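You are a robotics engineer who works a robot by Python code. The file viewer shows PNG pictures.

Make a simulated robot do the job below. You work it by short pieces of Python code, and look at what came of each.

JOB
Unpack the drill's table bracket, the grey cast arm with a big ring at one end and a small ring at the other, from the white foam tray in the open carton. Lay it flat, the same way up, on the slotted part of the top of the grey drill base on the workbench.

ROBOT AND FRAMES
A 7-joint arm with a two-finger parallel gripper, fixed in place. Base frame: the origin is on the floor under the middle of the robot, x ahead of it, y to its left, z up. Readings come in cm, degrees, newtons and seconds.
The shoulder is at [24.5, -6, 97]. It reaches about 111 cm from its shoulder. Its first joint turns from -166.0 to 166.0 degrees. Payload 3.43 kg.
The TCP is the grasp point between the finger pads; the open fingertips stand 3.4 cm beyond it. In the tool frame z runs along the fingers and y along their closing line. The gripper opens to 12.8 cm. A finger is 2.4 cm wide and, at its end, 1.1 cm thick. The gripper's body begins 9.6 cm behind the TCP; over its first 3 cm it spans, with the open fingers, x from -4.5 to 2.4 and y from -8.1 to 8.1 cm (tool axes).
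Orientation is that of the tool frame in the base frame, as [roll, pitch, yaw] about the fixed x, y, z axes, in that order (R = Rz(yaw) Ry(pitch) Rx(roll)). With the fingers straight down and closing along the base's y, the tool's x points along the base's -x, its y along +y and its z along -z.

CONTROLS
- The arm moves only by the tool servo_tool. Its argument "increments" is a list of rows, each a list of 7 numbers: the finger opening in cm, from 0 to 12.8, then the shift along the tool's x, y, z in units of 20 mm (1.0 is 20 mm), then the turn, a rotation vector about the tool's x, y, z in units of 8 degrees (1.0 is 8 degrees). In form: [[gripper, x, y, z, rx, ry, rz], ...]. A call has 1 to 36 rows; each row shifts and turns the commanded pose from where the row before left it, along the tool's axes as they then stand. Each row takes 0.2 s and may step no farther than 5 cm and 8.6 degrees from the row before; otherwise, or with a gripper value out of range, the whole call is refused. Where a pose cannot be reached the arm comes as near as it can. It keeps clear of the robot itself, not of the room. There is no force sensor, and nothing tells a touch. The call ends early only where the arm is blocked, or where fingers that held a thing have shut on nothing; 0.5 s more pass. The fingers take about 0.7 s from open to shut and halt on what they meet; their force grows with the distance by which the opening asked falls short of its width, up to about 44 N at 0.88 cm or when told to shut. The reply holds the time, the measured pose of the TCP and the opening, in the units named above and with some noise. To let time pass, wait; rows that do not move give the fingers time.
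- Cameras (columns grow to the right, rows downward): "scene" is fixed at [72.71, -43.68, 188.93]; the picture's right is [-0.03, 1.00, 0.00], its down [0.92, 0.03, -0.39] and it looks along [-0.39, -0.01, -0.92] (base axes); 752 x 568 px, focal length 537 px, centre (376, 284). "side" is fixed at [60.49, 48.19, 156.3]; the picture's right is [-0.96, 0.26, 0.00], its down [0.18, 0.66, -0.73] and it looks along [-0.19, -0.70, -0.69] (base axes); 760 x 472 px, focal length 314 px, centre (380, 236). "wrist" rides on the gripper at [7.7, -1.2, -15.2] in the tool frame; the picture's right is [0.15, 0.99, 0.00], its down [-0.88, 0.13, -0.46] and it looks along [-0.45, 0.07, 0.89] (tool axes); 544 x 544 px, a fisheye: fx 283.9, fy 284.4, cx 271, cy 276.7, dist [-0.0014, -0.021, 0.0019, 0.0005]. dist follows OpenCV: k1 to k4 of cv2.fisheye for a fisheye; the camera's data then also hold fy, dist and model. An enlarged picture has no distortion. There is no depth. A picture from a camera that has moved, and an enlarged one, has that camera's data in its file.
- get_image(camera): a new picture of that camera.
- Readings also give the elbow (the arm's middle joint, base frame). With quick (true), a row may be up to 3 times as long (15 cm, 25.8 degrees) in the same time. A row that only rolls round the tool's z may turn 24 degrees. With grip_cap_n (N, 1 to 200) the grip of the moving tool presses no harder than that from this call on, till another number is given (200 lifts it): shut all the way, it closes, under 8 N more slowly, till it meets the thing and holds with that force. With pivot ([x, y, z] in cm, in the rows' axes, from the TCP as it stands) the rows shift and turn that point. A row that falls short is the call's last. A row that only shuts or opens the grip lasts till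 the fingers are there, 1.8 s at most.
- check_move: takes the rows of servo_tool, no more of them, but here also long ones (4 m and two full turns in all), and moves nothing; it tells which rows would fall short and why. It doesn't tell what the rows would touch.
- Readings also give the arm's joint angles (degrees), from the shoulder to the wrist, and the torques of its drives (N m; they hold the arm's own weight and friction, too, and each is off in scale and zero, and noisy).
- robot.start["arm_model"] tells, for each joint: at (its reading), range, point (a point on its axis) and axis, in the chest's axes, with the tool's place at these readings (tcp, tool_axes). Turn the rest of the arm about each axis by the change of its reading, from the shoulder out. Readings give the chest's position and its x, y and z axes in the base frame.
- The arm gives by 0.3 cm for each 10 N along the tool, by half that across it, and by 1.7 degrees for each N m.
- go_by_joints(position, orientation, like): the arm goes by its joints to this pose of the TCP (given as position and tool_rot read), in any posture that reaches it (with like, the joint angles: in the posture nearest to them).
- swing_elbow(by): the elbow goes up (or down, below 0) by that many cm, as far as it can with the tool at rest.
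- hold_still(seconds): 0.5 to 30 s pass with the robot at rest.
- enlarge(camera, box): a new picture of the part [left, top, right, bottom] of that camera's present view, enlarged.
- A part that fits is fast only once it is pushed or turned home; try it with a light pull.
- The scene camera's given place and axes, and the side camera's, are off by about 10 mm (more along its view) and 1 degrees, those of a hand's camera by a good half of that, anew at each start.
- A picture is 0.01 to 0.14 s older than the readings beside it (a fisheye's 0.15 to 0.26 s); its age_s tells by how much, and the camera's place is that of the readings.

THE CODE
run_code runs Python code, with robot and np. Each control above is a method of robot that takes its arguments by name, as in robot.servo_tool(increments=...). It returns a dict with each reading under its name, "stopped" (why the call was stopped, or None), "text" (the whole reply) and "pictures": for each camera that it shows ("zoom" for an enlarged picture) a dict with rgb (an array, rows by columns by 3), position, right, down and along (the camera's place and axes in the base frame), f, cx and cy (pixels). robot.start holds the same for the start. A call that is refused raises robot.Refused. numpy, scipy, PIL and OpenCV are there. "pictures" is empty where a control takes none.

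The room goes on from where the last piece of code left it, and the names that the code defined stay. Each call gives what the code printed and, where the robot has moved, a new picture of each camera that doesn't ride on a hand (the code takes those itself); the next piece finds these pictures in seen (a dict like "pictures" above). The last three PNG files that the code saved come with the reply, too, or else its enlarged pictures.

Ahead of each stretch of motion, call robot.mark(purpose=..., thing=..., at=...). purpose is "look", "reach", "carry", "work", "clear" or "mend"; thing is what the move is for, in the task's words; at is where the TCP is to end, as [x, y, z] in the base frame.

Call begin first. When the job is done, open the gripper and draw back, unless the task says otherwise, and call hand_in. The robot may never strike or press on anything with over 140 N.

Request:
begin()

```text
The code runs in /workdir/runs/start0.
time_s: 0.0
position: [9.1, -57.33, 122.77]
tool_rot: [-180.0, 0.0, 179.9]
width: 12.79
joint angles: [108.0, 12.9, 0.6, 72.3, 7.6, 94.9, -115.0]
joint torques: [1.21, -20.36, 1.19, -8.44, 0.29, -0.19, 0.19]
elbow: [20.5, -19.81, 140.57]
chest position: [25.7, 0.02, 96.57]
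chest axes: [[0.9999, -0.0005, -0.0136], [0.0005, 1.0, 0.0001], [0.0136, -0.0001, 0.9999]]
at 0 s; pictures: scene, side
```

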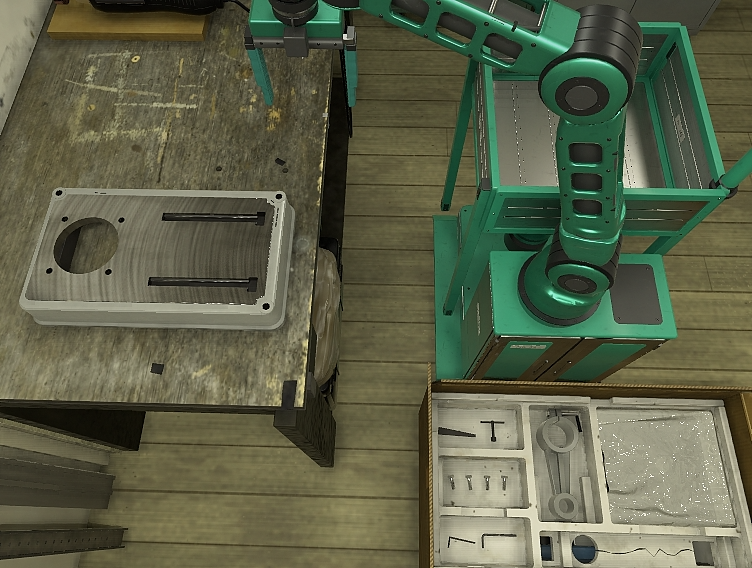

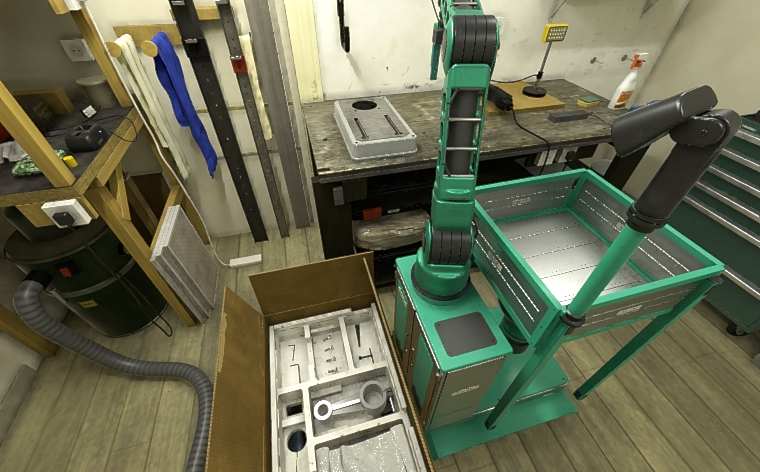

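```python
import json
from PIL import Image
s=robot.start
print({k:v for k,v in s.items() if k not in('pictures',)})
for k,p in s['pictures'].items():
    print(k,{a:b for a,b in p.items() if a!='rgb'})
def enl(cam,box,name):
    r=robot.enlarge(camera=cam,box=box)
    p=r['pictures']['zoom']
    Image.fromarray(p['rgb']).save(name)
    print(name,p['rgb'].shape,{a:b for a,b in p.items() if a!='rgb'})
    return p
z1=enl('scene',[490,395,630,535],'z1.png')
z2=enl('side',[295,355,415,445],'z2.png')
z3=enl('scene',[10,160,310,360],'z3.png')
```

```text
{'stopped': None, 'text': 'time_s: 0.0\nposition: [9.1, -57.33, 122.77]\ntool_rot: [-180.0, 0.0, 179.9]\nwidth: 12.79\njoint angles: [108.0, 12.9, 0.6, 72.3, 7.6, 94.9, -115.0]\njoint torques: [1.21, -20.36, 1.19, -8.44, 0.29, -0.19, 0.19]\nelbow: [20.5, -19.81, 140.57]\nchest position: [25.7, 0.02, 96.57]\nchest axes: [[0.9999, -0.0005, -0.0136], [0.0005, 1.0, 0.0001], [0.0136, -0.0001, 0.9999]]', 'time_s': 0.0, 'position': [9.1, -57.33, 122.77], 'tool_rot': [-180.0, 0.0, 179.9], 'width': 12.79, 'joint angles': [108.0, 12.9, 0.6, 72.3, 7.6, 94.9, -115.0], 'joint torques': [1.21, -20.36, 1.19, -8.44, 0.29, -0.19, 0.19], 'elbow': [20.5, -19.81, 140.57], 'chest position': [25.7, 0.02, 96.57], 'chest axes': [[0.9999, -0.0005, -0.0136], [0.0005, 1.0, 0.0001], [0.0136, -0.0001, 0.9999]], 'arm_model': {'at': [108.04, 12.94, 0.6, 72.32, 7.59, 94.9, -114.98], 'range': [[-164.0, 164.0], [-84.0, 118.0], [-147.0, 147.0], [2.0, 147.0], [-84.0, 84.0], [-115.0, 115.0], [-172.0, 172.0]], 'point': [[-1.12, -6.0, -14.65], [-1.32, -5.99, 0.35], [-2.45, -8.9, 13.66], [-6.28, -19.55, 43.78], [-15.79, -49.44, 50.41], [-19.44, -57.23, 51.06], [-19.25, -57.24, 44.06]], 'axis': [[0.0136, -0.0001, -0.9999], [0.9508, -0.3096, 0.0129], [-0.0826, -0.2128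, 0.9736], [0.9538, -0.3, 0.0153], [-0.009, -0.0796, -0.9968], [0.9058, -0.4229, 0.0256], [0.0272, -0.0023, -0.9996]], 'slides': [False, False, False, False, False, False, False], 'tcp': [-18.76, -57.28, 25.97], 'tool_axes': [[-0.9996, 0.0008, -0.0272], [0.0009, 1.0, -0.0022], [0.0272, -0.0023, -0.9996]]}}
scene {'position': array([ 72.71, -43.68, 188.93]), 'right': array([-0.0303,  0.9995,  0.    ]), 'down': array([ 0.9211,  0.0279, -0.3883]), 'along': array([-0.3881, -0.0118, -0.9215]), 'f': 536.7, 'cx': 376.0, 'cy': 284.0, 'age_s': 0.055}
wrist {'position': array([  1.24, -58.35, 138.05]), 'right': array([-0.1451,  0.9894, -0.0024]), 'down': array([0.8804, 0.1302, 0.4561]), 'along': array([ 0.4516,  0.0639, -0.89  ]), 'f': 283.9, 'cx': 271.0, 'cy': 276.7, 'fy': 284.4, 'dist': array([-0.0014, -0.021 ,  0.0019,  0.0005]), 'model': 'fisheye', 'age_s': 0.203}
side {'position': array([ 60.49,  48.19, 156.3 ]), 'right': array([-0.9646,  0.2638,  0.    ]), 'down': array([ 0.1813,  0.6629, -0.7264]), 'along': array([-0.1916, -0.7007, -0.6872]), 'f': 314.5, 'cx': 380.0, 'cy': 236.0, 'age_s': 0.091}
z1.png (568, 752, 3) {'position': array([ 72.71, -43.68, 188.93]), 'right': array([-0.0303,  0.9995,  0.    ]), 'down': array([ 0.9211,  0.0279, -0.3883]), 'along': array([-0.3881, -0.0118, -0.9215]), 'f': 2177.5, 'cx': -370.5, 'cy': -450.3, 'age_s': 0.055}
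z2.png (472, 760, 3) {'position': array([ 60.49,  48.19, 156.3 ]), 'right': array([-0.9646,  0.2638,  0.    ]), 'down': array([ 0.1813,  0.6629, -0.7264]), 'along': array([-0.1916, -0.7007, -0.6872]), 'f': 1649.5, 'cx': 511.1, 'cy': -624.1, 'age_s': 0.091}
z3.png (568, 752, 3) {'position': array([ 72.71, -43.68, 188.93]), 'right': array([-0.0303,  0.9995,  0.    ]), 'down': array([ 0.9211,  0.0279, -0.3883]), 'along': array([-0.3881, -0.0118, -0.9215]), 'f': 1345.3, 'cx': 917.4, 'cy': 344.2, 'age_s': 0.055}
at 0 s; pictures: z1.png, z2.png, z3.png
```

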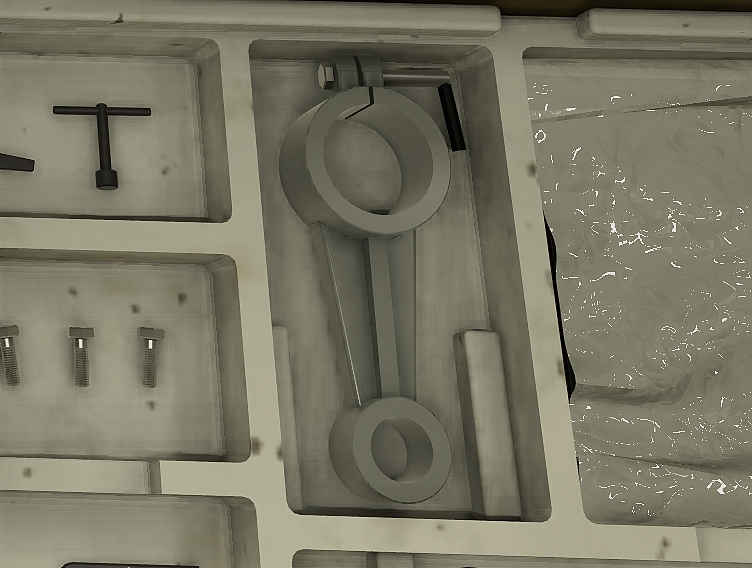

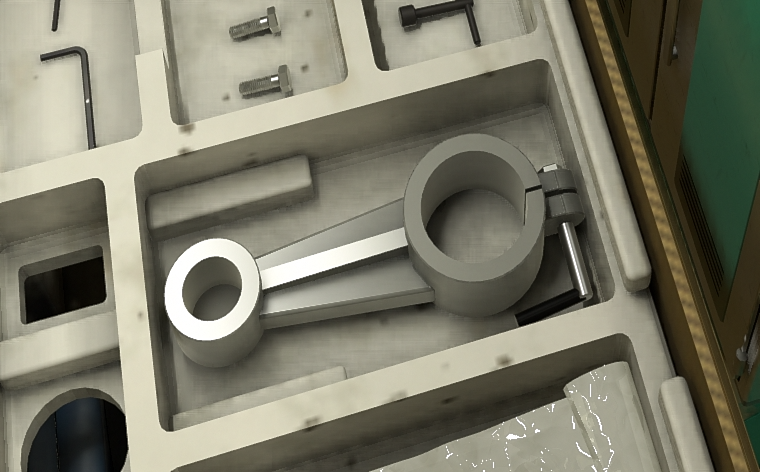

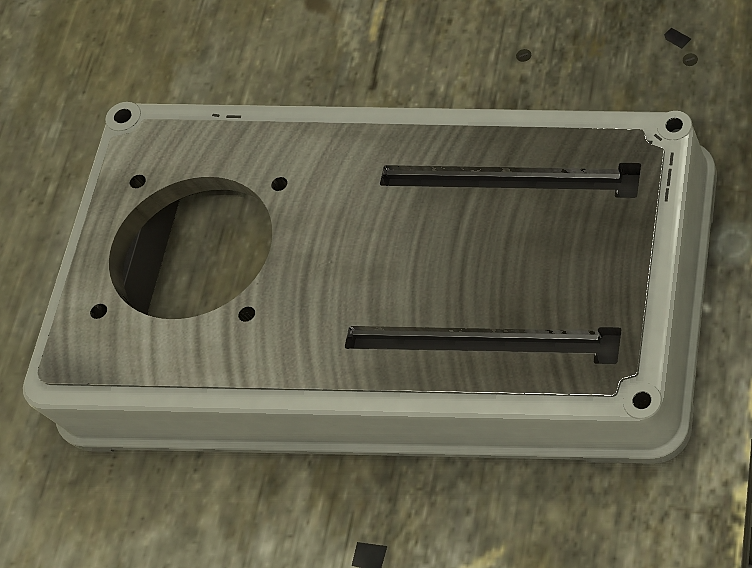

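```python
z4=enl('side',[320,85,430,165],'z4.png')
w0=robot.get_image(camera='wrist')['pictures']['wrist']
Image.fromarray(w0['rgb']).save('w0.png')
def ray(p,u,v):
    d=p['along']+p['right']*(u-p['cx'])/p['f']+p['down']*(v-p['cy'])/p.get('fy',p['f'])
    return np.array(p['position']),d/np.linalg.norm(d)
def tri(*rs):
    A=np.zeros((3,3));b=np.zeros(3)
    for o,d in rs:
        M=np.eye(3)-np.outer(d,d);A+=M;b+=M@o
    x=np.linalg.solve(A,b)
    return x.round(2),[round(float(np.linalg.norm(np.cross(x-o,d))),2) for o,d in rs]
def atz(r,z):
    o,d=r; return (o+d*(z-o[2])/d[2]).round(2)
print('big',tri(ray(z1,378,162),ray(z2,474,207)))
print('small',tri(ray(z1,402,450),ray(z2,212,289)))
print('slit',tri(ray(z1,371,88),ray(z2,541,188)))
print('slit in',tri(ray(z1,373,104),ray(z2,526,191)))
print('pocket corners')
print(tri(ray(z1,249,41),ray(z2,551,57)))
print(tri(ray(z1,494,46),ray(z2,614,302)))
print(tri(ray(z1,552,522),ray(z2,161,433)))
print(tri(ray(z1,287,515),ray(z2,133,167)))
```

```text
z4.png (472, 760, 3) {'position': array([ 60.49,  48.19, 156.3 ]), 'right': array([-0.9646,  0.2638,  0.    ]), 'down': array([ 0.1813,  0.6629, -0.7264]), 'along': array([-0.1916, -0.7007, -0.6872]), 'f': 1855.7, 'cx': 409.5, 'cy': 890.9, 'age_s': 0.091}
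big (array([51.92,  6.2 , 37.51]), [0.29, 0.29])
small (array([69.93,  6.23, 36.42]), [0.24, 0.24])
slit (array([47.09,  6.22, 37.56]), [0.22, 0.22])
slit in (array([48.17,  6.19, 37.71]), [0.23, 0.23])
pocket corners
(array([44.12, -2.05, 38.26]), [0.38, 0.38])
(array([44.37, 14.62, 38.49]), [0.01, 0.01])
(array([73.9 , 14.41, 38.86]), [0.23, 0.23])
(array([73.98, -2.16, 38.6 ]), [0.26, 0.26])
at 0 s; pictures: z4.png, w0.png
```

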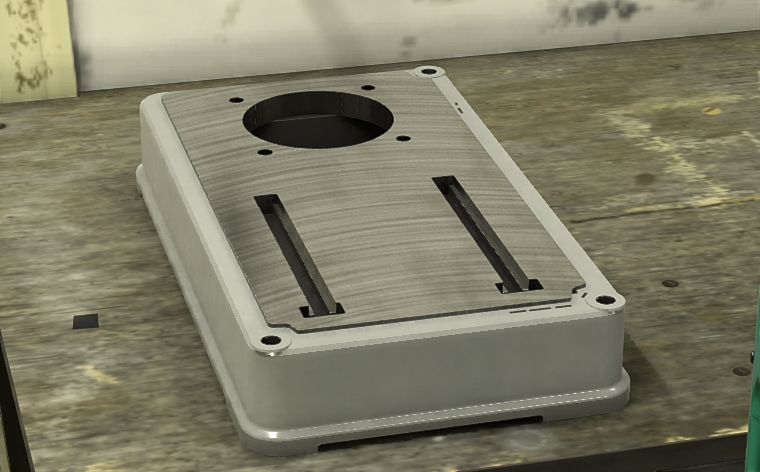

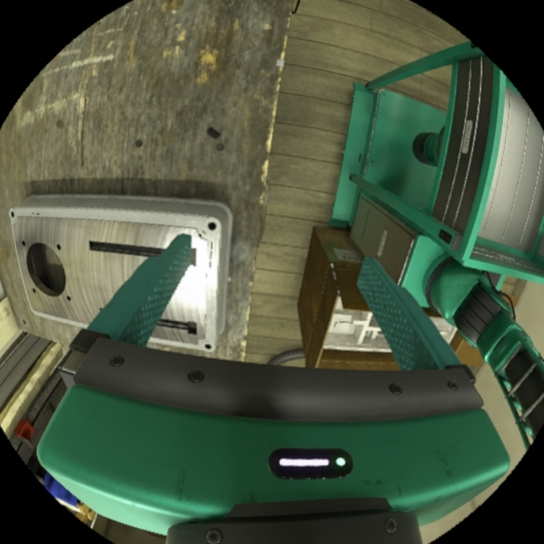

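```python
import cv2
def fray(p,u,v):
    if p.get('model')!='fisheye': return ray(p,u,v)
    K=np.array([[p['f'],0,p['cx']],[0,p['fy'],p['cy']],[0,0,1.]])
    x,y=cv2.fisheye.undistortPoints(np.array([[[u,v]]],float),K,np.array(p['dist'],float))[0,0]
    d=p['along']+p['right']*x+p['down']*y
    return np.array(p['position']),d/np.linalg.norm(d)
def proj(p,X):
    v=np.array(X,float)-p['position']; c=np.array([v@p['right'],v@p['down'],v@p['along']])
    if p.get('model')=='fisheye':
        r=np.hypot(c[0],c[1]); th=np.arctan2(r,c[2]); k=p['dist']
        td=th*(1+k[0]*th**2+k[1]*th**4+k[2]*th**6+k[3]*th**8)
        return np.array([p['cx']+p['f']*td*c[0]/r,p['cy']+p['fy']*td*c[1]/r])
    return np.array([p['cx']+p['f']*c[0]/c[2],p['cy']+p['f']*c[1]/c[2]])
pairs={'c_near_-x':((674,124),(605,300),(212,226)),'c_near_+x':((642,400),(271,340),(208,346.5)),'c_far_-x':((122,116),(428,71),(13,213)),
'h1':((137,181),(368,87),(24,243)),'h2':((279,184),(403,138),(59,246)),'h3':((98,311),(236,100),(36,290)),'h4':((247,314),(265,152),(68,297))}
for k,(a,b,c) in pairs.items():
    print(k,tri(ray(z3,*a),ray(z4,*b)),tri(ray(z3,*a),fray(w0,*c)),tri(ray(z4,*b),fray(w0,*c)),tri(ray(z3,*a),ray(z4,*b),fray(w0,*c)))
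for k,(a,b) in {'slot1 far':((382,175),(443,178)),'slot2 far':((347,337),(265,196)),'slot1 near':((640,181),(520,291)),'slot2 near':((619,346),(323,315))}.items():
    print(k,tri(ray(z3,*a),ray(z4,*b)))
z5=enl('scene',[400,330,752,568],'z5.png')
z6=enl('side',[190,235,480,472],'z6.png')
```

```text
c_near_-x (array([ 15.92, -64.58,  98.03]), [0.23, 0.23]) (array([ 15.03, -65.35,  96.19]), [0.35, 0.35]) (array([ 14.97, -65.67,  97.39]), [0.32, 0.32]) (array([ 15.2 , -65.31,  97.22]), [0.65, 0.5, 0.5])
c_near_+x (array([ 39.33, -64.5 ,  98.31]), [0.15, 0.15]) (array([ 38.96, -65.07,  96.88]), [0.25, 0.25]) (array([ 38.77, -65.39,  97.6 ]), [0.34, 0.34]) (array([ 38.94, -65.09,  97.53]), [0.47, 0.48, 0.42])
c_far_-x (array([  16.49, -108.11,   98.34]), [0.42, 0.42]) (array([  15.39, -109.97,   96.75]), [0.76, 0.76]) (array([  15.25, -110.61,   97.4 ]), [0.24, 0.24]) (array([  15.54, -109.61,   97.46]), [0.97, 0.49, 0.7])
h1 (array([  22.46, -105.23,   98.62]), [0.38, 0.38]) (array([  21.68, -106.81,   97.27]), [0.67, 0.67]) (array([  21.51, -107.26,   97.88]), [0.16, 0.16]) (array([  21.73, -106.52,   97.86]), [0.86, 0.42, 0.59])
h2 (array([ 22.38, -94.31,  98.52]), [0.35, 0.35]) (array([ 21.51, -95.83,  96.92]), [0.64, 0.64]) (array([ 21.37, -96.21,  97.69]), [0.25, 0.25]) (array([ 21.6 , -95.56,  97.65]), [0.86, 0.49, 0.59])
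h3 (array([  33.57, -105.21,   98.72]), [0.3, 0.3]) (array([  32.99, -106.66,   97.13]), [0.38, 0.38]) (array([  32.84, -106.76,   97.91]), [0.36, 0.36]) (array([  33.  , -106.37,   97.82]), [0.62, 0.54, 0.44])
h4 (array([ 33.48, -94.22,  98.67]), [0.28, 0.28]) (array([ 32.79, -95.77,  97.13]), [0.67, 0.67]) (array([ 32.69, -96.33,  97.72]), [0.22, 0.22]) (array([ 32.82, -95.59,  97.72]), [0.86, 0.47, 0.62])
slot1 far (array([ 21.25, -86.65,  98.27]), [0.31, 0.31])
slot2 far (array([ 35.07, -86.57,  98.5 ]), [0.23, 0.23])
slot1 near (array([ 21.41, -66.59,  98.47]), [0.21, 0.21])
slot2 near (array([ 35.29, -66.57,  98.56]), [0.15, 0.15])
z5.png (568, 752, 3) {'position': array([ 72.71, -43.68, 188.93]), 'right': array([-0.0303,  0.9995,  0.    ]), 'down': array([ 0.9211,  0.0279, -0.3883]), 'along': array([-0.3881, -0.0118, -0.9215]), 'f': 1146.6, 'cx': -51.3, 'cy': -38.7, 'age_s': 0.055}
z6.png (472, 760, 3) {'position': array([ 60.49,  48.19, 156.3 ]), 'right': array([-0.9646,  0.2638,  0.    ]), 'down': array([ 0.1813,  0.6629, -0.7264]), 'along': array([-0.1916, -0.7007, -0.6872]), 'f': 626.4, 'cx': 469.6, 'cy': 2.0, 'age_s': 0.091}
at 0 s; pictures: z5.png, z6.png
```

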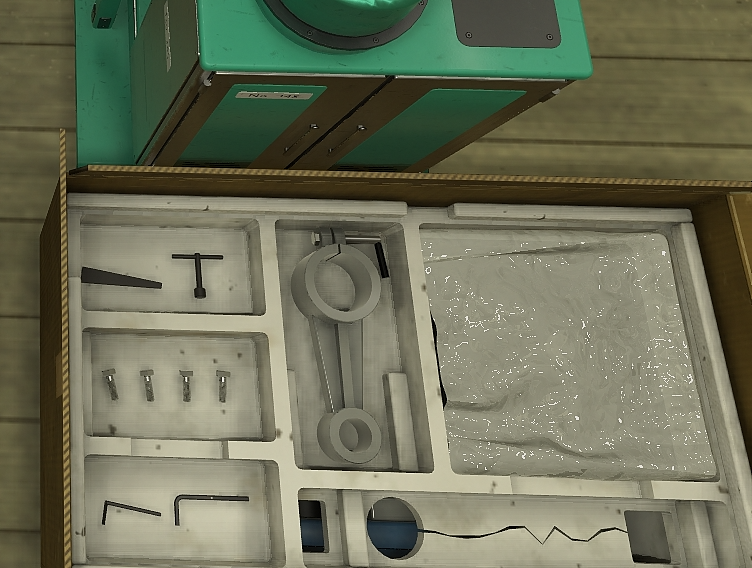

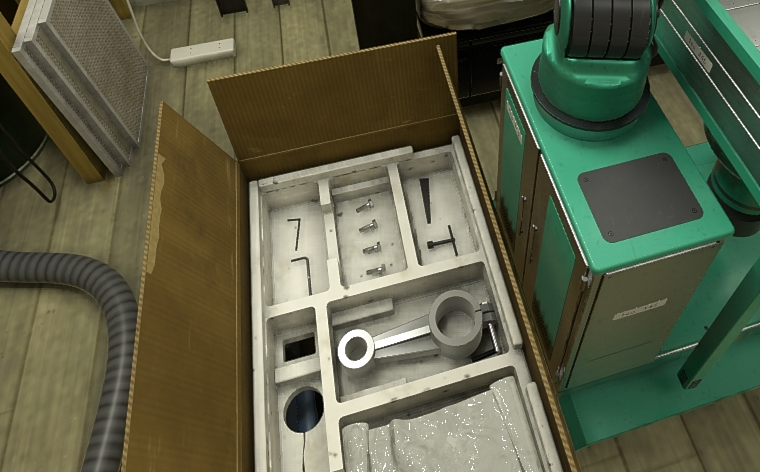

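```python
print('near flap corner',tri(ray(z5,72,170),ray(z6,438,47)))
print('end flap corner',tri(ray(z5,62,130),ray(z6,456,33)))
print('pedestal corner',tri(ray(z5,200,68),ray(z6,500,50)),tri(ray(z5,590,75),ray(z6,592,270)))
z7=enl('side',[345,370,405,430],'z7.png')
z8=enl('scene',[520,400,600,470],'z8.png')
z9=enl('side',[305,380,375,435],'z9.png')
```

```text
near flap corner (array([ 45.19, -31.4 ,  67.93]), [0.23, 0.23])
end flap corner (array([ 41.31, -32.57,  69.54]), [0.21, 0.21])
pedestal corner (array([ 36.75, -19.28,  77.61]), [0.04, 0.04]) (array([36.73, 19.63, 78.38]), [0.14, 0.14])
z7.png (472, 760, 3) {'position': array([ 60.49,  48.19, 156.3 ]), 'right': array([-0.9646,  0.2638,  0.    ]), 'down': array([ 0.1813,  0.6629, -0.7264]), 'along': array([-0.1916, -0.7007, -0.6872]), 'f': 2474.3, 'cx': 419.3, 'cy': -1054.1, 'age_s': 0.091}
z8.png (568, 752, 3) {'position': array([ 72.71, -43.68, 188.93]), 'right': array([-0.0303,  0.9995,  0.    ]), 'down': array([ 0.9211,  0.0279, -0.3883]), 'along': array([-0.3881, -0.0118, -0.9215]), 'f': 4355.0, 'cx': -1117.0, 'cy': -941.3, 'age_s': 0.055}
z9.png (472, 760, 3) {'position': array([ 60.49,  48.19, 156.3 ]), 'right': array([-0.9646,  0.2638,  0.    ]), 'down': array([ 0.1813,  0.6629, -0.7264]), 'along': array([-0.1916, -0.7007, -0.6872]), 'f': 2699.2, 'cx': 723.3, 'cy': -1235.8, 'age_s': 0.091}
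at 0 s; pictures: z7.png, z8.png, z9.png
```

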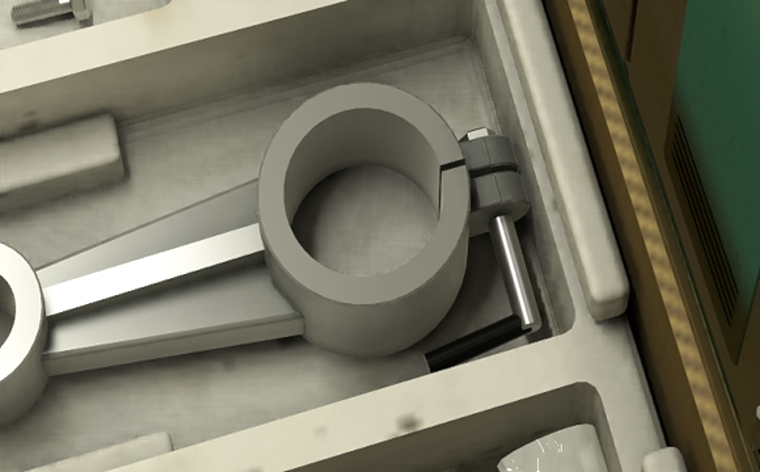

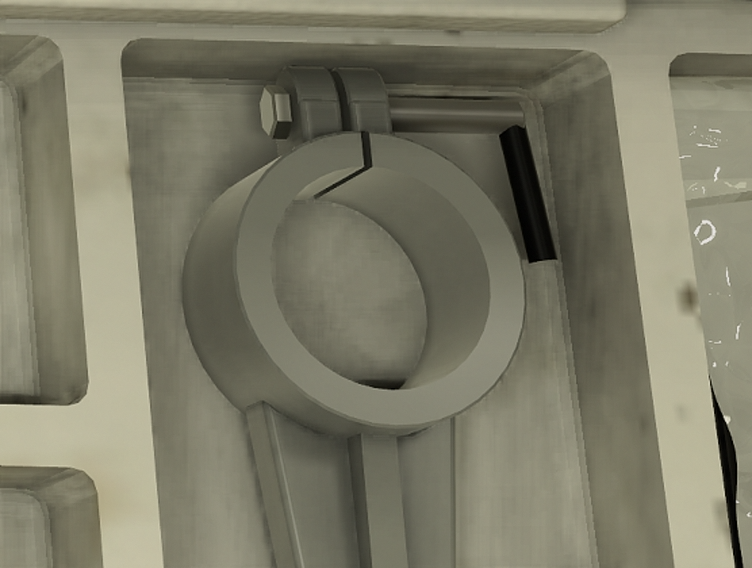

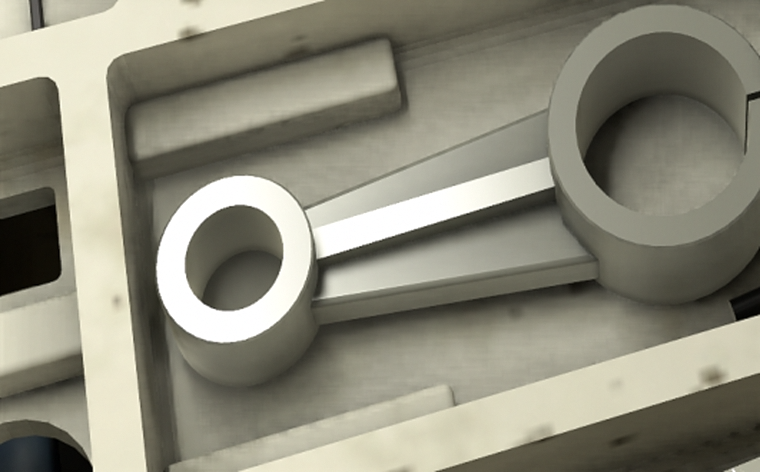

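```python
P={'slit top outer':((366,131),(465,163)),'slit top inner':((368,167),(441,168)),'slit bottom inner':((315,198),(440,219)),
'big top centre':((381,278),(364,193)),
'rib top big -y':((361,435),(259,224)),'rib top big +y':((398,436),(264,250)),
'web top big +y':((455,417),(302,316)),'web top big -y':((263,402),(258,180)),
'lever tip':((543,261),(426,363)),'lever elbow':((523,116),(531,326))}
for k,(a,b) in P.items(): print(k,tri(ray(z8,*a),ray(z7,*b)))
P={'rib top small -y':((381,397),(312,228)),'rib top small +y':((399,396),(318,259)),'web top small -y':((360,404),(305,207)),'web top small +y':((415,400),(315,302)),'small top centre':((402,450),(235,258))}
for k,(a,b) in P.items(): print(k,tri(ray(z1,*a),ray(z9,*b)))
def aty(r,y):
    o,d=r; return (o+d*(y-o[1])/d[1]).round(2)
print('web +y side big',aty(ray(z7,302,316),9.5),aty(ray(z7,305,334),9.5))
print('web -y side big',aty(ray(z8,263,402),2.9),aty(ray(z8,246,411),2.9))
print('rib -y side',aty(ray(z8,361,435),5.5),aty(ray(z8,347,439),5.5))
for u,v in [(236,270),(525,285),(271,270),(491,285)]: print(atz(ray(z8,u,v),37.5))
for u,v in [(259,200),(470,190),(285,200),(444,190)]: print(atz(ray(z7,u,v),37.5))
for u,v in [(157,268),(316,250),(185,265),(284,250)]: print(atz(ray(z9,u,v),36.4))
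print('bottom big',aty(ray(z7,385,356),6.3+5.0), aty(ray(z8,182,290),6.1-5.0))
print('bottom small',aty(ray(z9,252,386),6.3+3.4), aty(ray(z1,329,447),6.1-3.4))
```

```text
slit top outer (array([47.01,  6.21, 37.64]), [0.17, 0.17])
slit top inner (array([48.17,  6.14, 37.67]), [0.22, 0.22])
slit bottom inner (array([48.26,  6.19, 31.51]), [0.28, 0.28])
big top centre (array([51.84,  6.23, 37.57]), [0.21, 0.21])
rib top big -y (array([56.72,  5.63, 35.74]), [0.25, 0.25])
rib top big +y (array([56.74,  6.82, 35.88]), [0.24, 0.24])
web top big +y (array([55.75,  9.41, 34.1 ]), [0.36, 0.36])
web top big -y (array([55.91,  3.01, 33.9 ]), [0.11, 0.11])
lever tip (array([50.71, 12.87, 34.56]), [0.19, 0.19])
lever elbow (array([45.79, 12.7 , 34.7 ]), [0.21, 0.21])
rib top small -y (array([66.73,  5.55, 35.34]), [0.23, 0.23])
rib top small +y (array([66.66,  6.76, 35.28]), [0.21, 0.21])
web top small -y (array([67.05,  4.38, 34.49]), [0.36, 0.36])
web top small +y (array([66.95,  8.06, 34.51]), [0.09, 0.09])
small top centre (array([69.91,  6.23, 36.41]), [0.26, 0.26])
web +y side big [55.41  9.5  34.53] [55.35  9.5  32.09]
web -y side big [55.83  2.9  34.23] [55.93  2.9  32.19]
rib -y side [57.02  5.5  36.19] [57.01  5.5  34.68]
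[51.92  1.4  37.5 ]
[52.12 11.1  37.5 ]
[51.89  2.58 37.5 ]
[52.16  9.95 37.5 ]
[56.3   5.21 37.5 ]
[46.92  7.33 37.5 ]
[55.16  5.52 37.5 ]
[48.07  7.02 37.5 ]
[72.76  5.72 36.4 ]
[66.42  6.76 36.4 ]
[71.65  5.91 36.4 ]
[67.68  6.42 36.4 ]
bottom big [52.03 11.3  31.91] [51.9   1.1  31.97]
bottom small [69.96  9.7  32.18] [70.07  2.7  32.56]
at 0 s; pictures: none, as the robot has not moved
```

```python
from scipy.spatial.transform import Rotation as Rot, Slerp
from scipy.interpolate import CubicSpline, PchipInterpolator
g1=enl('scene',[230,0,380,120],'g1.png')
g2=enl('side',[400,0,510,90],'g2.png')
print('far flap',atz(ray(z6,162,102),68.5),atz(ray(z6,122,470),68.5),'end flap',atz(ray(z6,208,81),69.5))
print('near flap',atz(ray(z5,400,176),68),atz(ray(z5,740,183),68),atz(ray(z6,520,300),68),atz(ray(z6,575,470),68))
def Rof(rpy): return Rot.from_euler('xyz',rpy,degrees=True)
def Rdown(yaw): return Rot.from_euler('xyz',[180,0,180+yaw],degrees=True)
def rows_from(p0,R0,poses):
    rows=[];p=np.array(p0,float);R=R0
    for (g,pn,Rn) in poses:
        d=R.inv().apply(np.array(pn)-p)/2.0
        rv=(R.inv()*Rn).as_rotvec(degrees=True)/8.0
        rows.append([float(g),*map(float,d),*map(float,rv)]);p=np.array(pn,float);R=Rn
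    return rows
def profile(n,ramp=0.25):
    t=(np.arange(n)+0.5)/n
    v=np.minimum(1,np.minimum(t,1-t)/ramp); v=np.sin(v*np.pi/2)**1.3
    s=np.cumsum(v); return s/s[-1]
def spline_pts(wps,s):
    wps=np.array(wps,float);d=np.r_[0,np.cumsum(np.linalg.norm(np.diff(wps,axis=0),axis=1))]
    cs=CubicSpline(d,wps,bc_type='natural') if len(wps)>2 else PchipInterpolator(d,wps)
    u=np.linspace(0,d[-1],2000);q=cs(u);L=np.r_[0,np.cumsum(np.linalg.norm(np.diff(q,axis=0),axis=1))]
    return cs(np.interp(s*L[-1],L,u)),L[-1]
p0=np.array(s['position']);R0=Rof(s['tool_rot'])
wps=[p0,[38,-50,119],[60,-27,105],[65,-3,84],[63,5.5,63],[60.5,6.2,48]]
n=35;ss=profile(n,0.17)
pts,L=spline_pts(wps,ss);print(L,np.linalg.norm(np.diff(np.vstack([p0,pts]),axis=0),axis=1).max())
sl=Slerp([0,1],Rot.concatenate([R0,Rdown(0)]))
poses=[(float(np.interp(a,[0,0.3,0.6,1],[12.8,12.8,8.6,8.6])),q,sl(a)) for a,q in zip(ss,pts)]
rows=rows_from(p0,R0,poses)
print(pts.round(1))
print(robot.check_move(increments=rows)['text'])
```

```text
g1.png (568, 752, 3) {'position': array([ 72.71, -43.68, 188.93]), 'right': array([-0.0303,  0.9995,  0.    ]), 'down': array([ 0.9211,  0.0279, -0.3883]), 'along': array([-0.3881, -0.0118, -0.9215]), 'f': 2540.4, 'cx': 712.1, 'cy': 1344.3, 'age_s': 0.055}
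g2.png (472, 760, 3) {'position': array([ 60.49,  48.19, 156.3 ]), 'right': array([-0.9646,  0.2638,  0.    ]), 'down': array([ 0.1813,  0.6629, -0.7264]), 'along': array([-0.1916, -0.7007, -0.6872]), 'f': 1649.5, 'cx': -13.3, 'cy': 1237.7, 'age_s': 0.091}
far flap [ 94.49 -31.    68.5 ] [94.69 23.07 68.5 ] end flap [ 86.58 -32.87  69.5 ]
near flap [45.03  3.37 68.  ] [44.69 39.24 68.  ] [44.85 17.06 68.  ] [44.81 36.63 68.  ]
136.52253715013802 4.539500983355846
[[  9.4 -57.3 122.7]
 [ 10.7 -57.1 122.7]
 [ 13.1 -56.7 122.5]
 [ 16.4 -56.2 122.3]
 [ 20.5 -55.5 121.9]
 [ 24.8 -54.6 121.5]
 [ 29.2 -53.4 120.9]
 [ 33.4 -52.  120.1]
 [ 37.5 -50.2 119.1]
 [ 41.3 -48.1 117.9]
 [ 44.9 -45.7 116.5]
 [ 48.2 -43.  114.9]
 [ 51.2 -40.  113.2]
 [ 53.8 -36.9 111.3]
 [ 56.2 -33.6 109.3]
 [ 58.3 -30.2 107.1]
 [ 60.1 -26.7 104.8]
 [ 61.6 -23.2 102.4]
 [ 62.8 -19.6  99.9]
 [ 63.7 -16.   97.2]
 [ 64.3 -12.6  94.4]
 [ 64.8  -9.3  91.3]
 [ 65.   -6.1  88. ]
 [ 65.   -3.3  84.4]
 [ 64.9  -0.8  80.7]
 [ 64.6   1.3  76.6]
 [ 64.2   3.   72.5]
 [ 63.7   4.4  68.2]
 [ 63.1   5.4  63.8]
 [ 62.4   5.9  59.4]
 [ 61.8   6.2  55.3]
 [ 61.2   6.2  52. ]
 [ 60.8   6.2  49.6]
 [ 60.6   6.2  48.3]
 [ 60.5   6.2  48. ]]
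every row is in reach
at 0 s; pictures: scene, side, g1.png, g2.png
```

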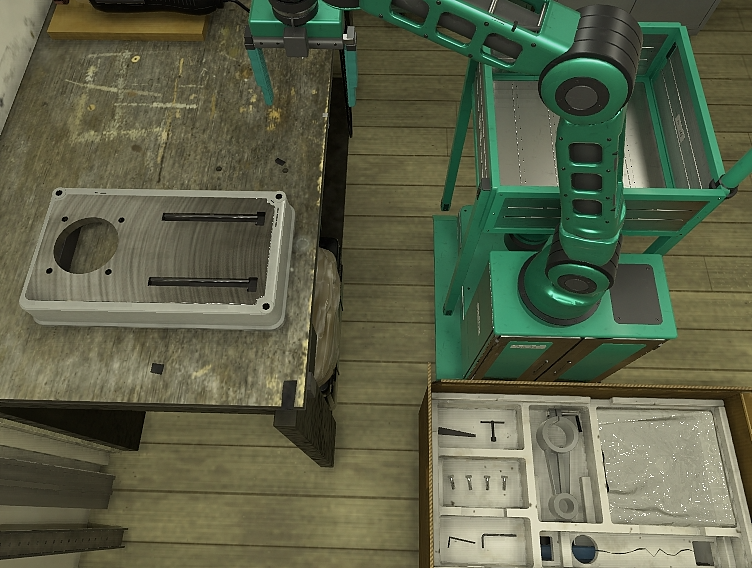

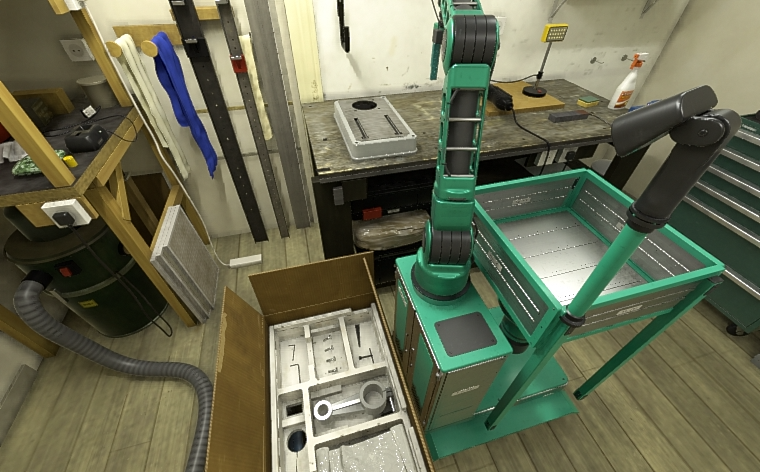

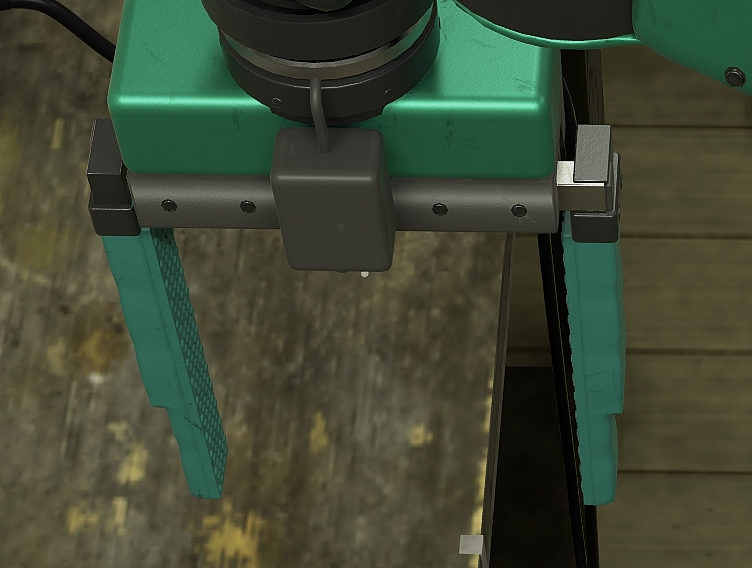

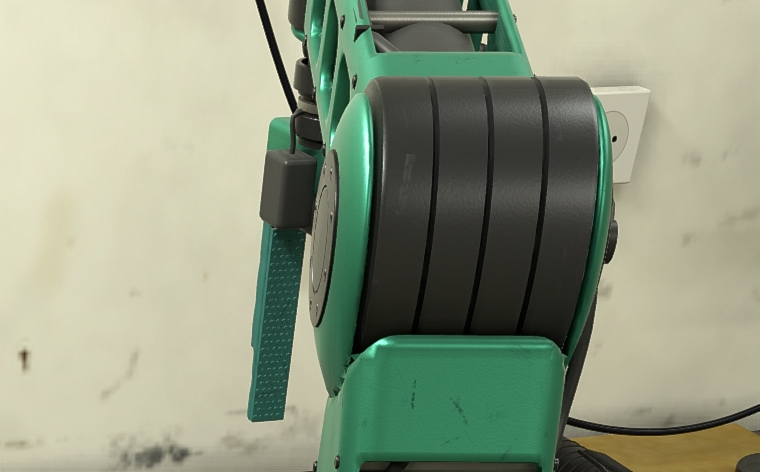

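```python
for X in [(10.3,-63.73,119.37),(10.3,-50.93,119.37),(7.9,-63.73,119.37),(7.9,-50.93,119.37)]:
    print(X,proj(g1,X).round(1),proj(g2,X).round(1),proj(w0,X).round(1))
wps=[p0,[38,-50,119],[60,-27,105],[65,-3,84],[62.5,5.5,63],[59.6,6.2,47]]
pts,L=spline_pts(wps,ss)
poses=[(float(np.interp(a,[0,0.3,0.6,1],[12.8,12.8,8.6,8.6])),q,sl(a)) for a,q in zip(ss,pts)]
rows=rows_from(p0,R0,poses)
robot.mark(purpose='reach',thing="the drill's table bracket",at=[59.1,6.2,35.4])
r=robot.servo_tool(increments=rows);print(r['text'],r['stopped'])
w1=robot.get_image(camera='wrist')['pictures']['wrist']
Image.fromarray(w1['rgb']).resize((1088,1088),Image.LANCZOS).save('w1.png')
```

```text
(10.3, -63.73, 119.37) [191.5 454. ] [261.4 416.5] [182.3 259.9]
(10.3, -50.93, 119.37) [558.2 462.8] [338.3 480. ] [350.2 282.2]
(7.9, -63.73, 119.37) [199.  400.5] [293.8 413.5] [183.  229.3]
(7.9, -50.93, 119.37) [561.9 409.1] [373.2 476.5] [358.5 253.6]
time_s: 8.0
position: [59.65, 5.98, 47.05]
tool_rot: [-179.9, 0.2, 179.8]
width: 8.5
joint angles: [11.4, 75.0, 39.6, 130.6, 40.3, -17.6, 14.6]
joint torques: [0.94, -26.1, 8.25, 5.33, 0.23, -0.03, 0.22]
elbow: [68.98, -12.29, 105.9]
joints allow a turn about the tool's z of: [160.0, -190.0]
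chest position: [25.68, 0.03, 96.57]
chest axes: [[0.9999, -0.0002, -0.0137], [0.0002, 1.0, 0.0], [0.0137, 0.0, 0.9999]] None
at 8 s; pictures: scene, side, w1.png
```

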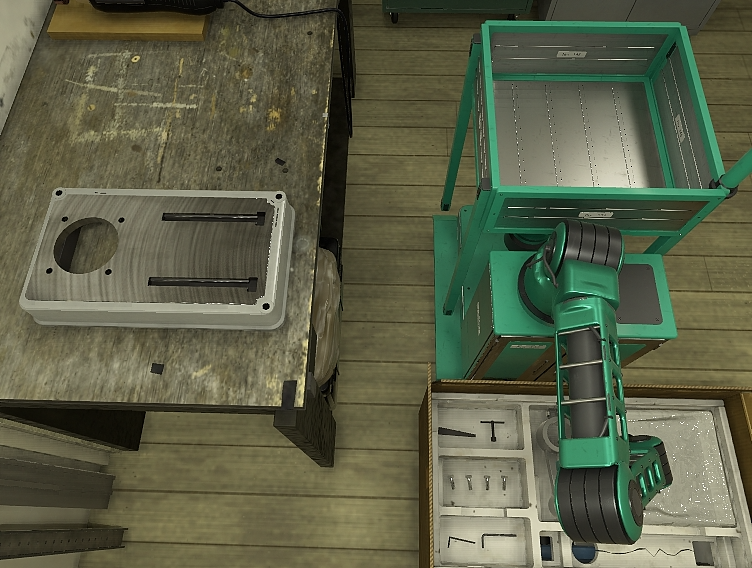

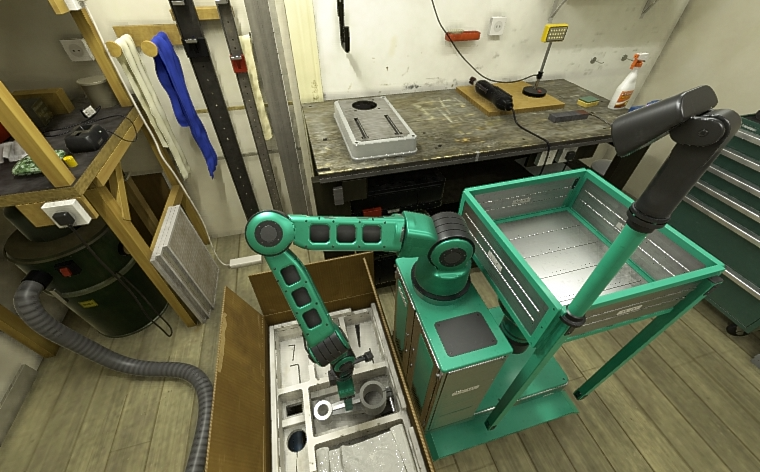

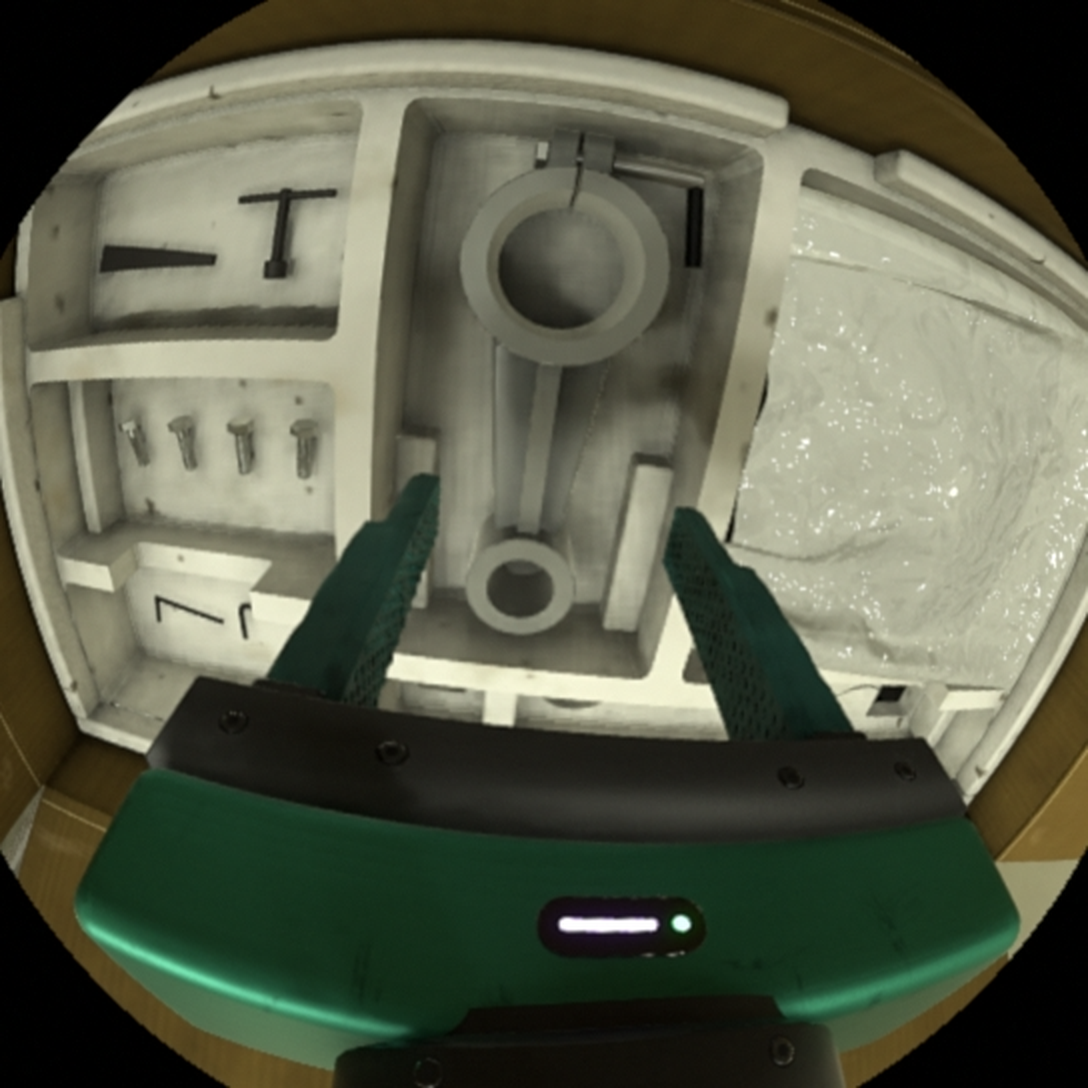

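```python
r1=r
e1=enl('side',[305,355,405,430],'e1.png')
e2=enl('wrist',[170,40,400,270],'e2.png')
e3=enl('wrist',[180,170,370,360],'e3.png')
```

```text
e1.png (472, 760, 3) {'position': array([ 60.49,  48.19, 156.3 ]), 'right': array([-0.9646,  0.2638,  0.    ]), 'down': array([ 0.1813,  0.6629, -0.7264]), 'along': array([-0.1916, -0.7007, -0.6872]), 'f': 1979.4, 'cx': 537.3, 'cy': -748.9, 'age_s': 0.102}
e2.png (544, 544, 3) {'position': array([51.85,  5.06, 62.2 ]), 'right': array([-0.1437,  0.9896, -0.0024]), 'down': array([0.8794, 0.1288, 0.4584]), 'along': array([ 0.4539,  0.0638, -0.8888]), 'f': 437.4, 'cx': 232.9, 'cy': 554.2, 'age_s': 0.18}
e3.png (544, 544, 3) {'position': array([51.85,  5.06, 62.2 ]), 'right': array([-0.1437,  0.9896, -0.0024]), 'down': array([0.8794, 0.1288, 0.4584]), 'along': array([ 0.4539,  0.0638, -0.8888]), 'f': 741.4, 'cx': 259.4, 'cy': 307.7, 'age_s': 0.18}
at 8 s; pictures: e1.png, e2.png, e3.png
```

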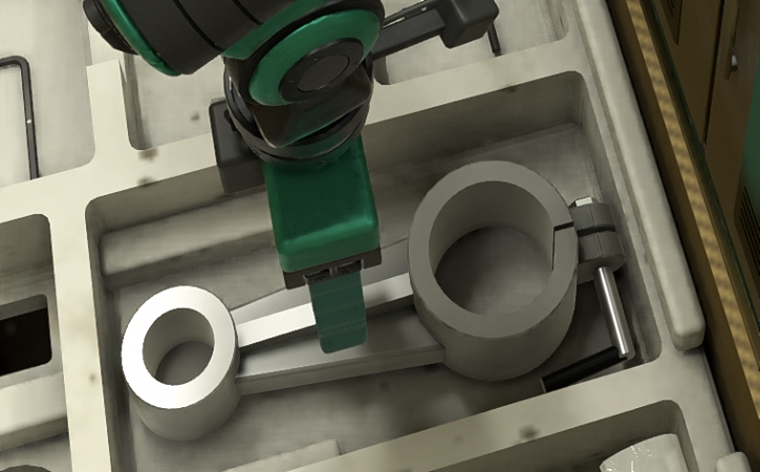

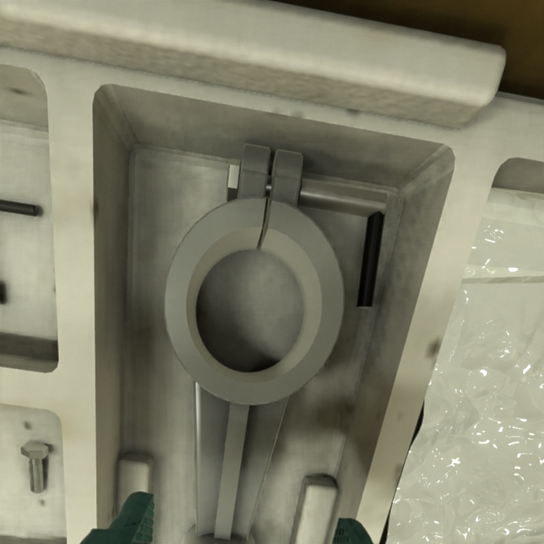

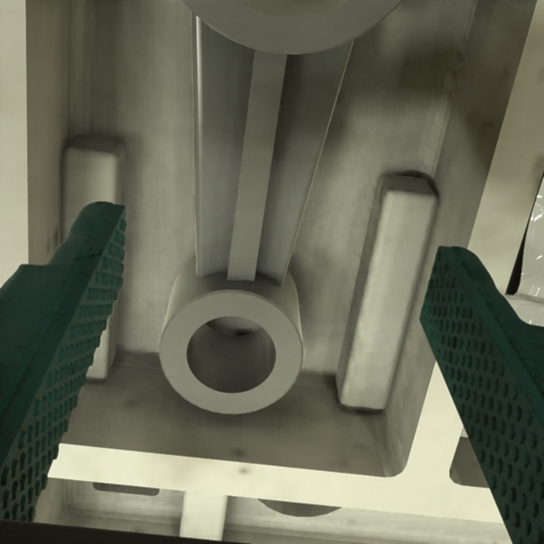

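```python
from scipy.optimize import least_squares
camof={}
for p in (z1,z3,z5,z8,g1): camof[id(p)]=0
for p in (z2,z4,z6,z7,z9,g2,e1): camof[id(p)]=1
for p in (w0,w1,e2,e3): camof[id(p)]=2
def corr(p,c):
    M=np.array([p['right'],p['down'],p['along']]).T
    M2=M@Rot.from_rotvec(c[3:],degrees=True).as_matrix()
    q={k:v for k,v in p.items()}
    q['position']=p['position']+M@c[:3];q['right'],q['down'],q['along']=M2.T
    return q
def T(r,x): return np.array(r['position'])+Rof(r['tool_rot']).apply(x)
known=[(g1,T(s,(-1.2,-6.4,3.4)),(220,498)),(g1,T(s,(-1.2,6.4,3.4)),(584,504)),(g1,T(s,(1.2,-6.4,3.4)),(228,445)),
(g2,T(s,(-1.2,-6.4,3.4)),(252,421)),(g2,T(s,(1.2,-6.4,3.4)),(284,419)),
(w0,T(s,(1.2,-6.4,3.4)),(191,236)),(w0,T(s,(1.2,6.4,3.4)),(364,257)),
(e1,T(r1,(-1.2,5.35,3.4)),(323,353.5)),(e1,T(r1,(1.2,5.35,3.4)),(367,342.5)),
(e3,T(r1,(1.2,-4.25,3.4)),(125,206)),(e3,T(r1,(1.2,4.25,3.4)),(439,246)),(e3,T(r1,(-1.2,-4.25,3.4)),(123,282)),(e3,T(r1,(-1.2,4.25,3.4)),(420,318))]
free={k:[(z3,a),(z4,b),(w0,c)] for k,(a,b,c) in pairs.items()}
free.update({'slit_to':[(z8,(366,131)),(z7,(465,163)),(e2,(268,197))],'slit_ti':[(z8,(368,167)),(z7,(441,168)),(e2,(265,227))],'slit_bi':[(z8,(315,198)),(z7,(440,219)),(e2,(260,249))],
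'ribs-':[(z1,(381,397)),(z9,(312,228)),(e3,(227,279))],'ribs+':[(z1,(399,396)),(z9,(318,259)),(e3,(254,281))],
'lever':[(z8,(543,261)),(z7,(426,363)),(e2,(365,306))],
'slot1far':[(z3,(382,175)),(z4,(443,178))],'slot2far':[(z3,(347,337)),(z4,(265,196))],'slot1near':[(z3,(640,181)),(z4,(520,291))],'slot2near':[(z3,(619,346)),(z4,(323,315))]})
circ={'big_out':([51.9,6.2,37.6,4.85],[(z8,[(236,270),(525,285),(366,131),(395,425)]),(z7,[(259,200),(470,190),(365,83),(365,304)]),(e2,[(165,305),(344,300),(268,197),(245,404)]),(e3,[(290,54)])]),
'small_out':([69.9,6.2,36.4,3.25],[(z1,[(353,442),(451,455),(397,397),(408,502)]),(z9,[(157,268),(316,250),(243,175),(228,343)]),(e3,[(160,347),(303,352),(235,290),(230,414)])]),
'big_in_bot':([51.9,6.2,31.5,3.68],[(z8,[(315,198),(427,305),(385,228)]),(z7,[(365,165),(440,219),(305,197)]),(e2,[(196,312),(305,308),(260,249),(245,372)])])}
fk=list(free);ck=list(circ)
def solve():
    global fk,ck
    fk=list(free);ck=list(circ)
    x0=np.r_[np.zeros(18),np.concatenate([tri(*[fray(p,*uv) for p,uv in free[k]])[0] for k in fk]),np.concatenate([circ[k][0] for k in ck])]
    def sig(p,X):
        d=np.linalg.norm(X-p['position']); return np.hypot(0.05,d*[0.0006,0.0009,0.003][camof[id(p)]])
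    def res(x):
        C=x[:18].reshape(3,6);out=[]
        out+=list((C/np.array([[.7,.7,1.3,.7,.7,.7],[.7,.7,1.3,.7,.7,.7],[.4,.4,.6,.4,.4,.4]])).ravel())
        def rr(p,uv): return fray(corr(p,C[camof[id(p)]]),*uv)
        for p,X,uv in known:
            o,d=rr(p,uv);out+=list(np.cross(X-o,d)/np.hypot(sig(p,X),0.05))
        for i,k in enumerate(fk):
            X=x[18+3*i:21+3*i]
            for p,uv in free[k]:
                o,d=rr(p,uv);out+=list(np.cross(X-o,d)/sig(p,X))
        b=18+3*len(fk)
        for i,k in enumerate(ck):
            c=x[b+4*i:b+4*i+4]
            for p,uvs in circ[k][1]:
                for uv in uvs:
                    o,d=rr(p,uv);X=o+d*(c[2]-o[2])/d[2];out.append((np.linalg.norm(X[:2]-c[:2])-c[3])/sig(p,X))
        return np.array(out)
    sol=least_squares(res,x0,loss='soft_l1',f_scale=2);x=sol.x
    sd=np.sqrt(np.diag(np.linalg.inv(sol.jac.T@sol.jac)))
    print(x[:18].reshape(3,6).round(2),'rms',np.sqrt(np.mean(sol.fun**2)).round(2),np.abs(sol.fun).max().round(1))
    for i,k in enumerate(fk): print(k,x[18+3*i:21+3*i].round(2),sd[18+3*i:21+3*i].round(2))
    b=18+3*len(fk)
    for i,k in enumerate(ck): print(k,x[b+4*i:b+4*i+4].round(2),sd[b+4*i:b+4*i+4].round(2))
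    return x[:18].reshape(3,6)
C=solve()
```

```text
[[-0.   -0.11 -0.84  0.57 -0.6   0.27]
 [ 0.43 -0.4  -0.17 -0.11  0.23 -0.21]
 [-0.59 -0.28 -0.45  0.12 -0.16  0.49]] rms 0.37 1.5
c_near_-x [ 14.19 -66.17  97.49] [0.12 0.1  0.15]
c_near_+x [ 38.04 -66.08  97.58] [0.12 0.11 0.18]
c_far_-x [  14.3  -111.37   97.31] [0.22 0.3  0.28]
h1 [  20.57 -108.23   97.71] [0.2  0.27 0.27]
h2 [ 20.51 -96.92  97.62] [0.18 0.21 0.23]
h3 [  31.94 -108.21   97.66] [0.2  0.27 0.28]
h4 [ 31.85 -96.89  97.65] [0.17 0.21 0.24]
slit_to [45.4   5.4  34.88] [0.11 0.1  0.33]
slit_ti [46.61  5.39 34.89] [0.1  0.09 0.32]
slit_bi [46.64  5.44 28.45] [0.11 0.11 0.36]
ribs- [65.57  4.8  32.36] [0.11 0.09 0.26]
ribs+ [65.5   6.02 32.33] [0.11 0.09 0.26]
lever [49.14 12.26 31.55] [0.1  0.11 0.33]
slot1far [ 19.45 -88.92  97.5 ] [0.19 0.2  0.25]
slot2far [ 33.58 -88.84  97.63] [0.17 0.19 0.26]
slot1near [ 19.77 -68.19  97.9 ] [0.15 0.13 0.2 ]
slot2near [ 33.92 -68.18  97.89] [0.14 0.13 0.2 ]
big_out [50.35  5.42 34.98  4.93] [0.08 0.08 0.23 0.04]
small_out [68.78  5.46 33.49  3.24] [0.1  0.07 0.2  0.03]
big_in_bot [50.33  5.45 27.83  3.78] [0.1  0.09 0.46 0.09]
at 8 s; pictures: none, as the robot has not moved
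```

```python
def go(r,wps,Rt,g,n,ramp=0.35,rot_s=None,check=False,**kw):
    p=np.array(r['position']);R=Rof(r['tool_rot'])
    ss=profile(n,ramp);pts,L=spline_pts([p]+list(wps),ss)
    sl=Slerp([0,1],Rot.concatenate([R,Rt]))
    gs=[g]*n if np.isscalar(g) else g
    rs=ss if rot_s is None else rot_s(ss)
    rows=rows_from(p,R,[(gg,q,sl(min(1,max(0,a)))) for gg,q,a in zip(gs,pts,rs)])
    if check: return rows,pts
    out=robot.servo_tool(increments=rows,**kw);print(out['text'],'\nstopped:',out['stopped']);return out
r2=go(r1,[[58.0,5.6,41.5],[57.5,5.43,36.0]],Rdown(0.1),8.6,6)
w2=robot.get_image(camera='wrist')['pictures']['wrist']
e4=enl('wrist',[160,40,410,290],'e4.png')
e5=enl('wrist',[170,190,370,390],'e5.png')
e6=enl('side',[305,355,405,430],'e6.png')
```

```text
time_s: 9.7
position: [57.35, 5.3, 35.88]
tool_rot: [-179.9, 0.0, -179.7]
width: 8.5
joint angles: [10.1, 88.8, 32.7, 121.6, 36.9, -25.9, 7.9]
joint torques: [0.4, -26.09, 7.11, 6.56, 0.2, -0.05, 0.17]
elbow: [69.93, -11.76, 94.41]
joints allow a turn about the tool's z of: [170.0, -190.0]
chest position: [25.69, 0.04, 96.56]
chest axes: [[0.9999, -0.0001, -0.0138], [0.0001, 1.0, 0.0], [0.0138, 0.0, 0.9999]] 
stopped: None
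e4.png (544, 544, 3) {'position': array([49.76,  4.29, 51.13]), 'right': array([-0.1511,  0.9885, -0.0027]), 'down': array([0.8798, 0.1357, 0.4556]), 'along': array([ 0.4508,  0.0665, -0.8901]), 'f': 403.6, 'cx': 234.0, 'cy': 523.3, 'age_s': 0.209}
e5.png (544, 544, 3) {'position': array([49.76,  4.29, 51.13]), 'right': array([-0.1511,  0.9885, -0.0027]), 'down': array([0.8798, 0.1357, 0.4556]), 'along': array([ 0.4508,  0.0665, -0.8901]), 'f': 696.3, 'cx': 274.7, 'cy': 232.5, 'age_s': 0.209}
e6.png (472, 760, 3) {'position': array([ 60.49,  48.19, 156.3 ]), 'right': array([-0.9646,  0.2638,  0.    ]), 'down': array([ 0.1813,  0.6629, -0.7264]), 'along': array([-0.1916, -0.7007, -0.6872]), 'f': 1979.4, 'cx': 537.3, 'cy': -748.9, 'age_s': 0.098}
at 10 s; pictures: scene, side, e4.png, e5.png, e6.png
```

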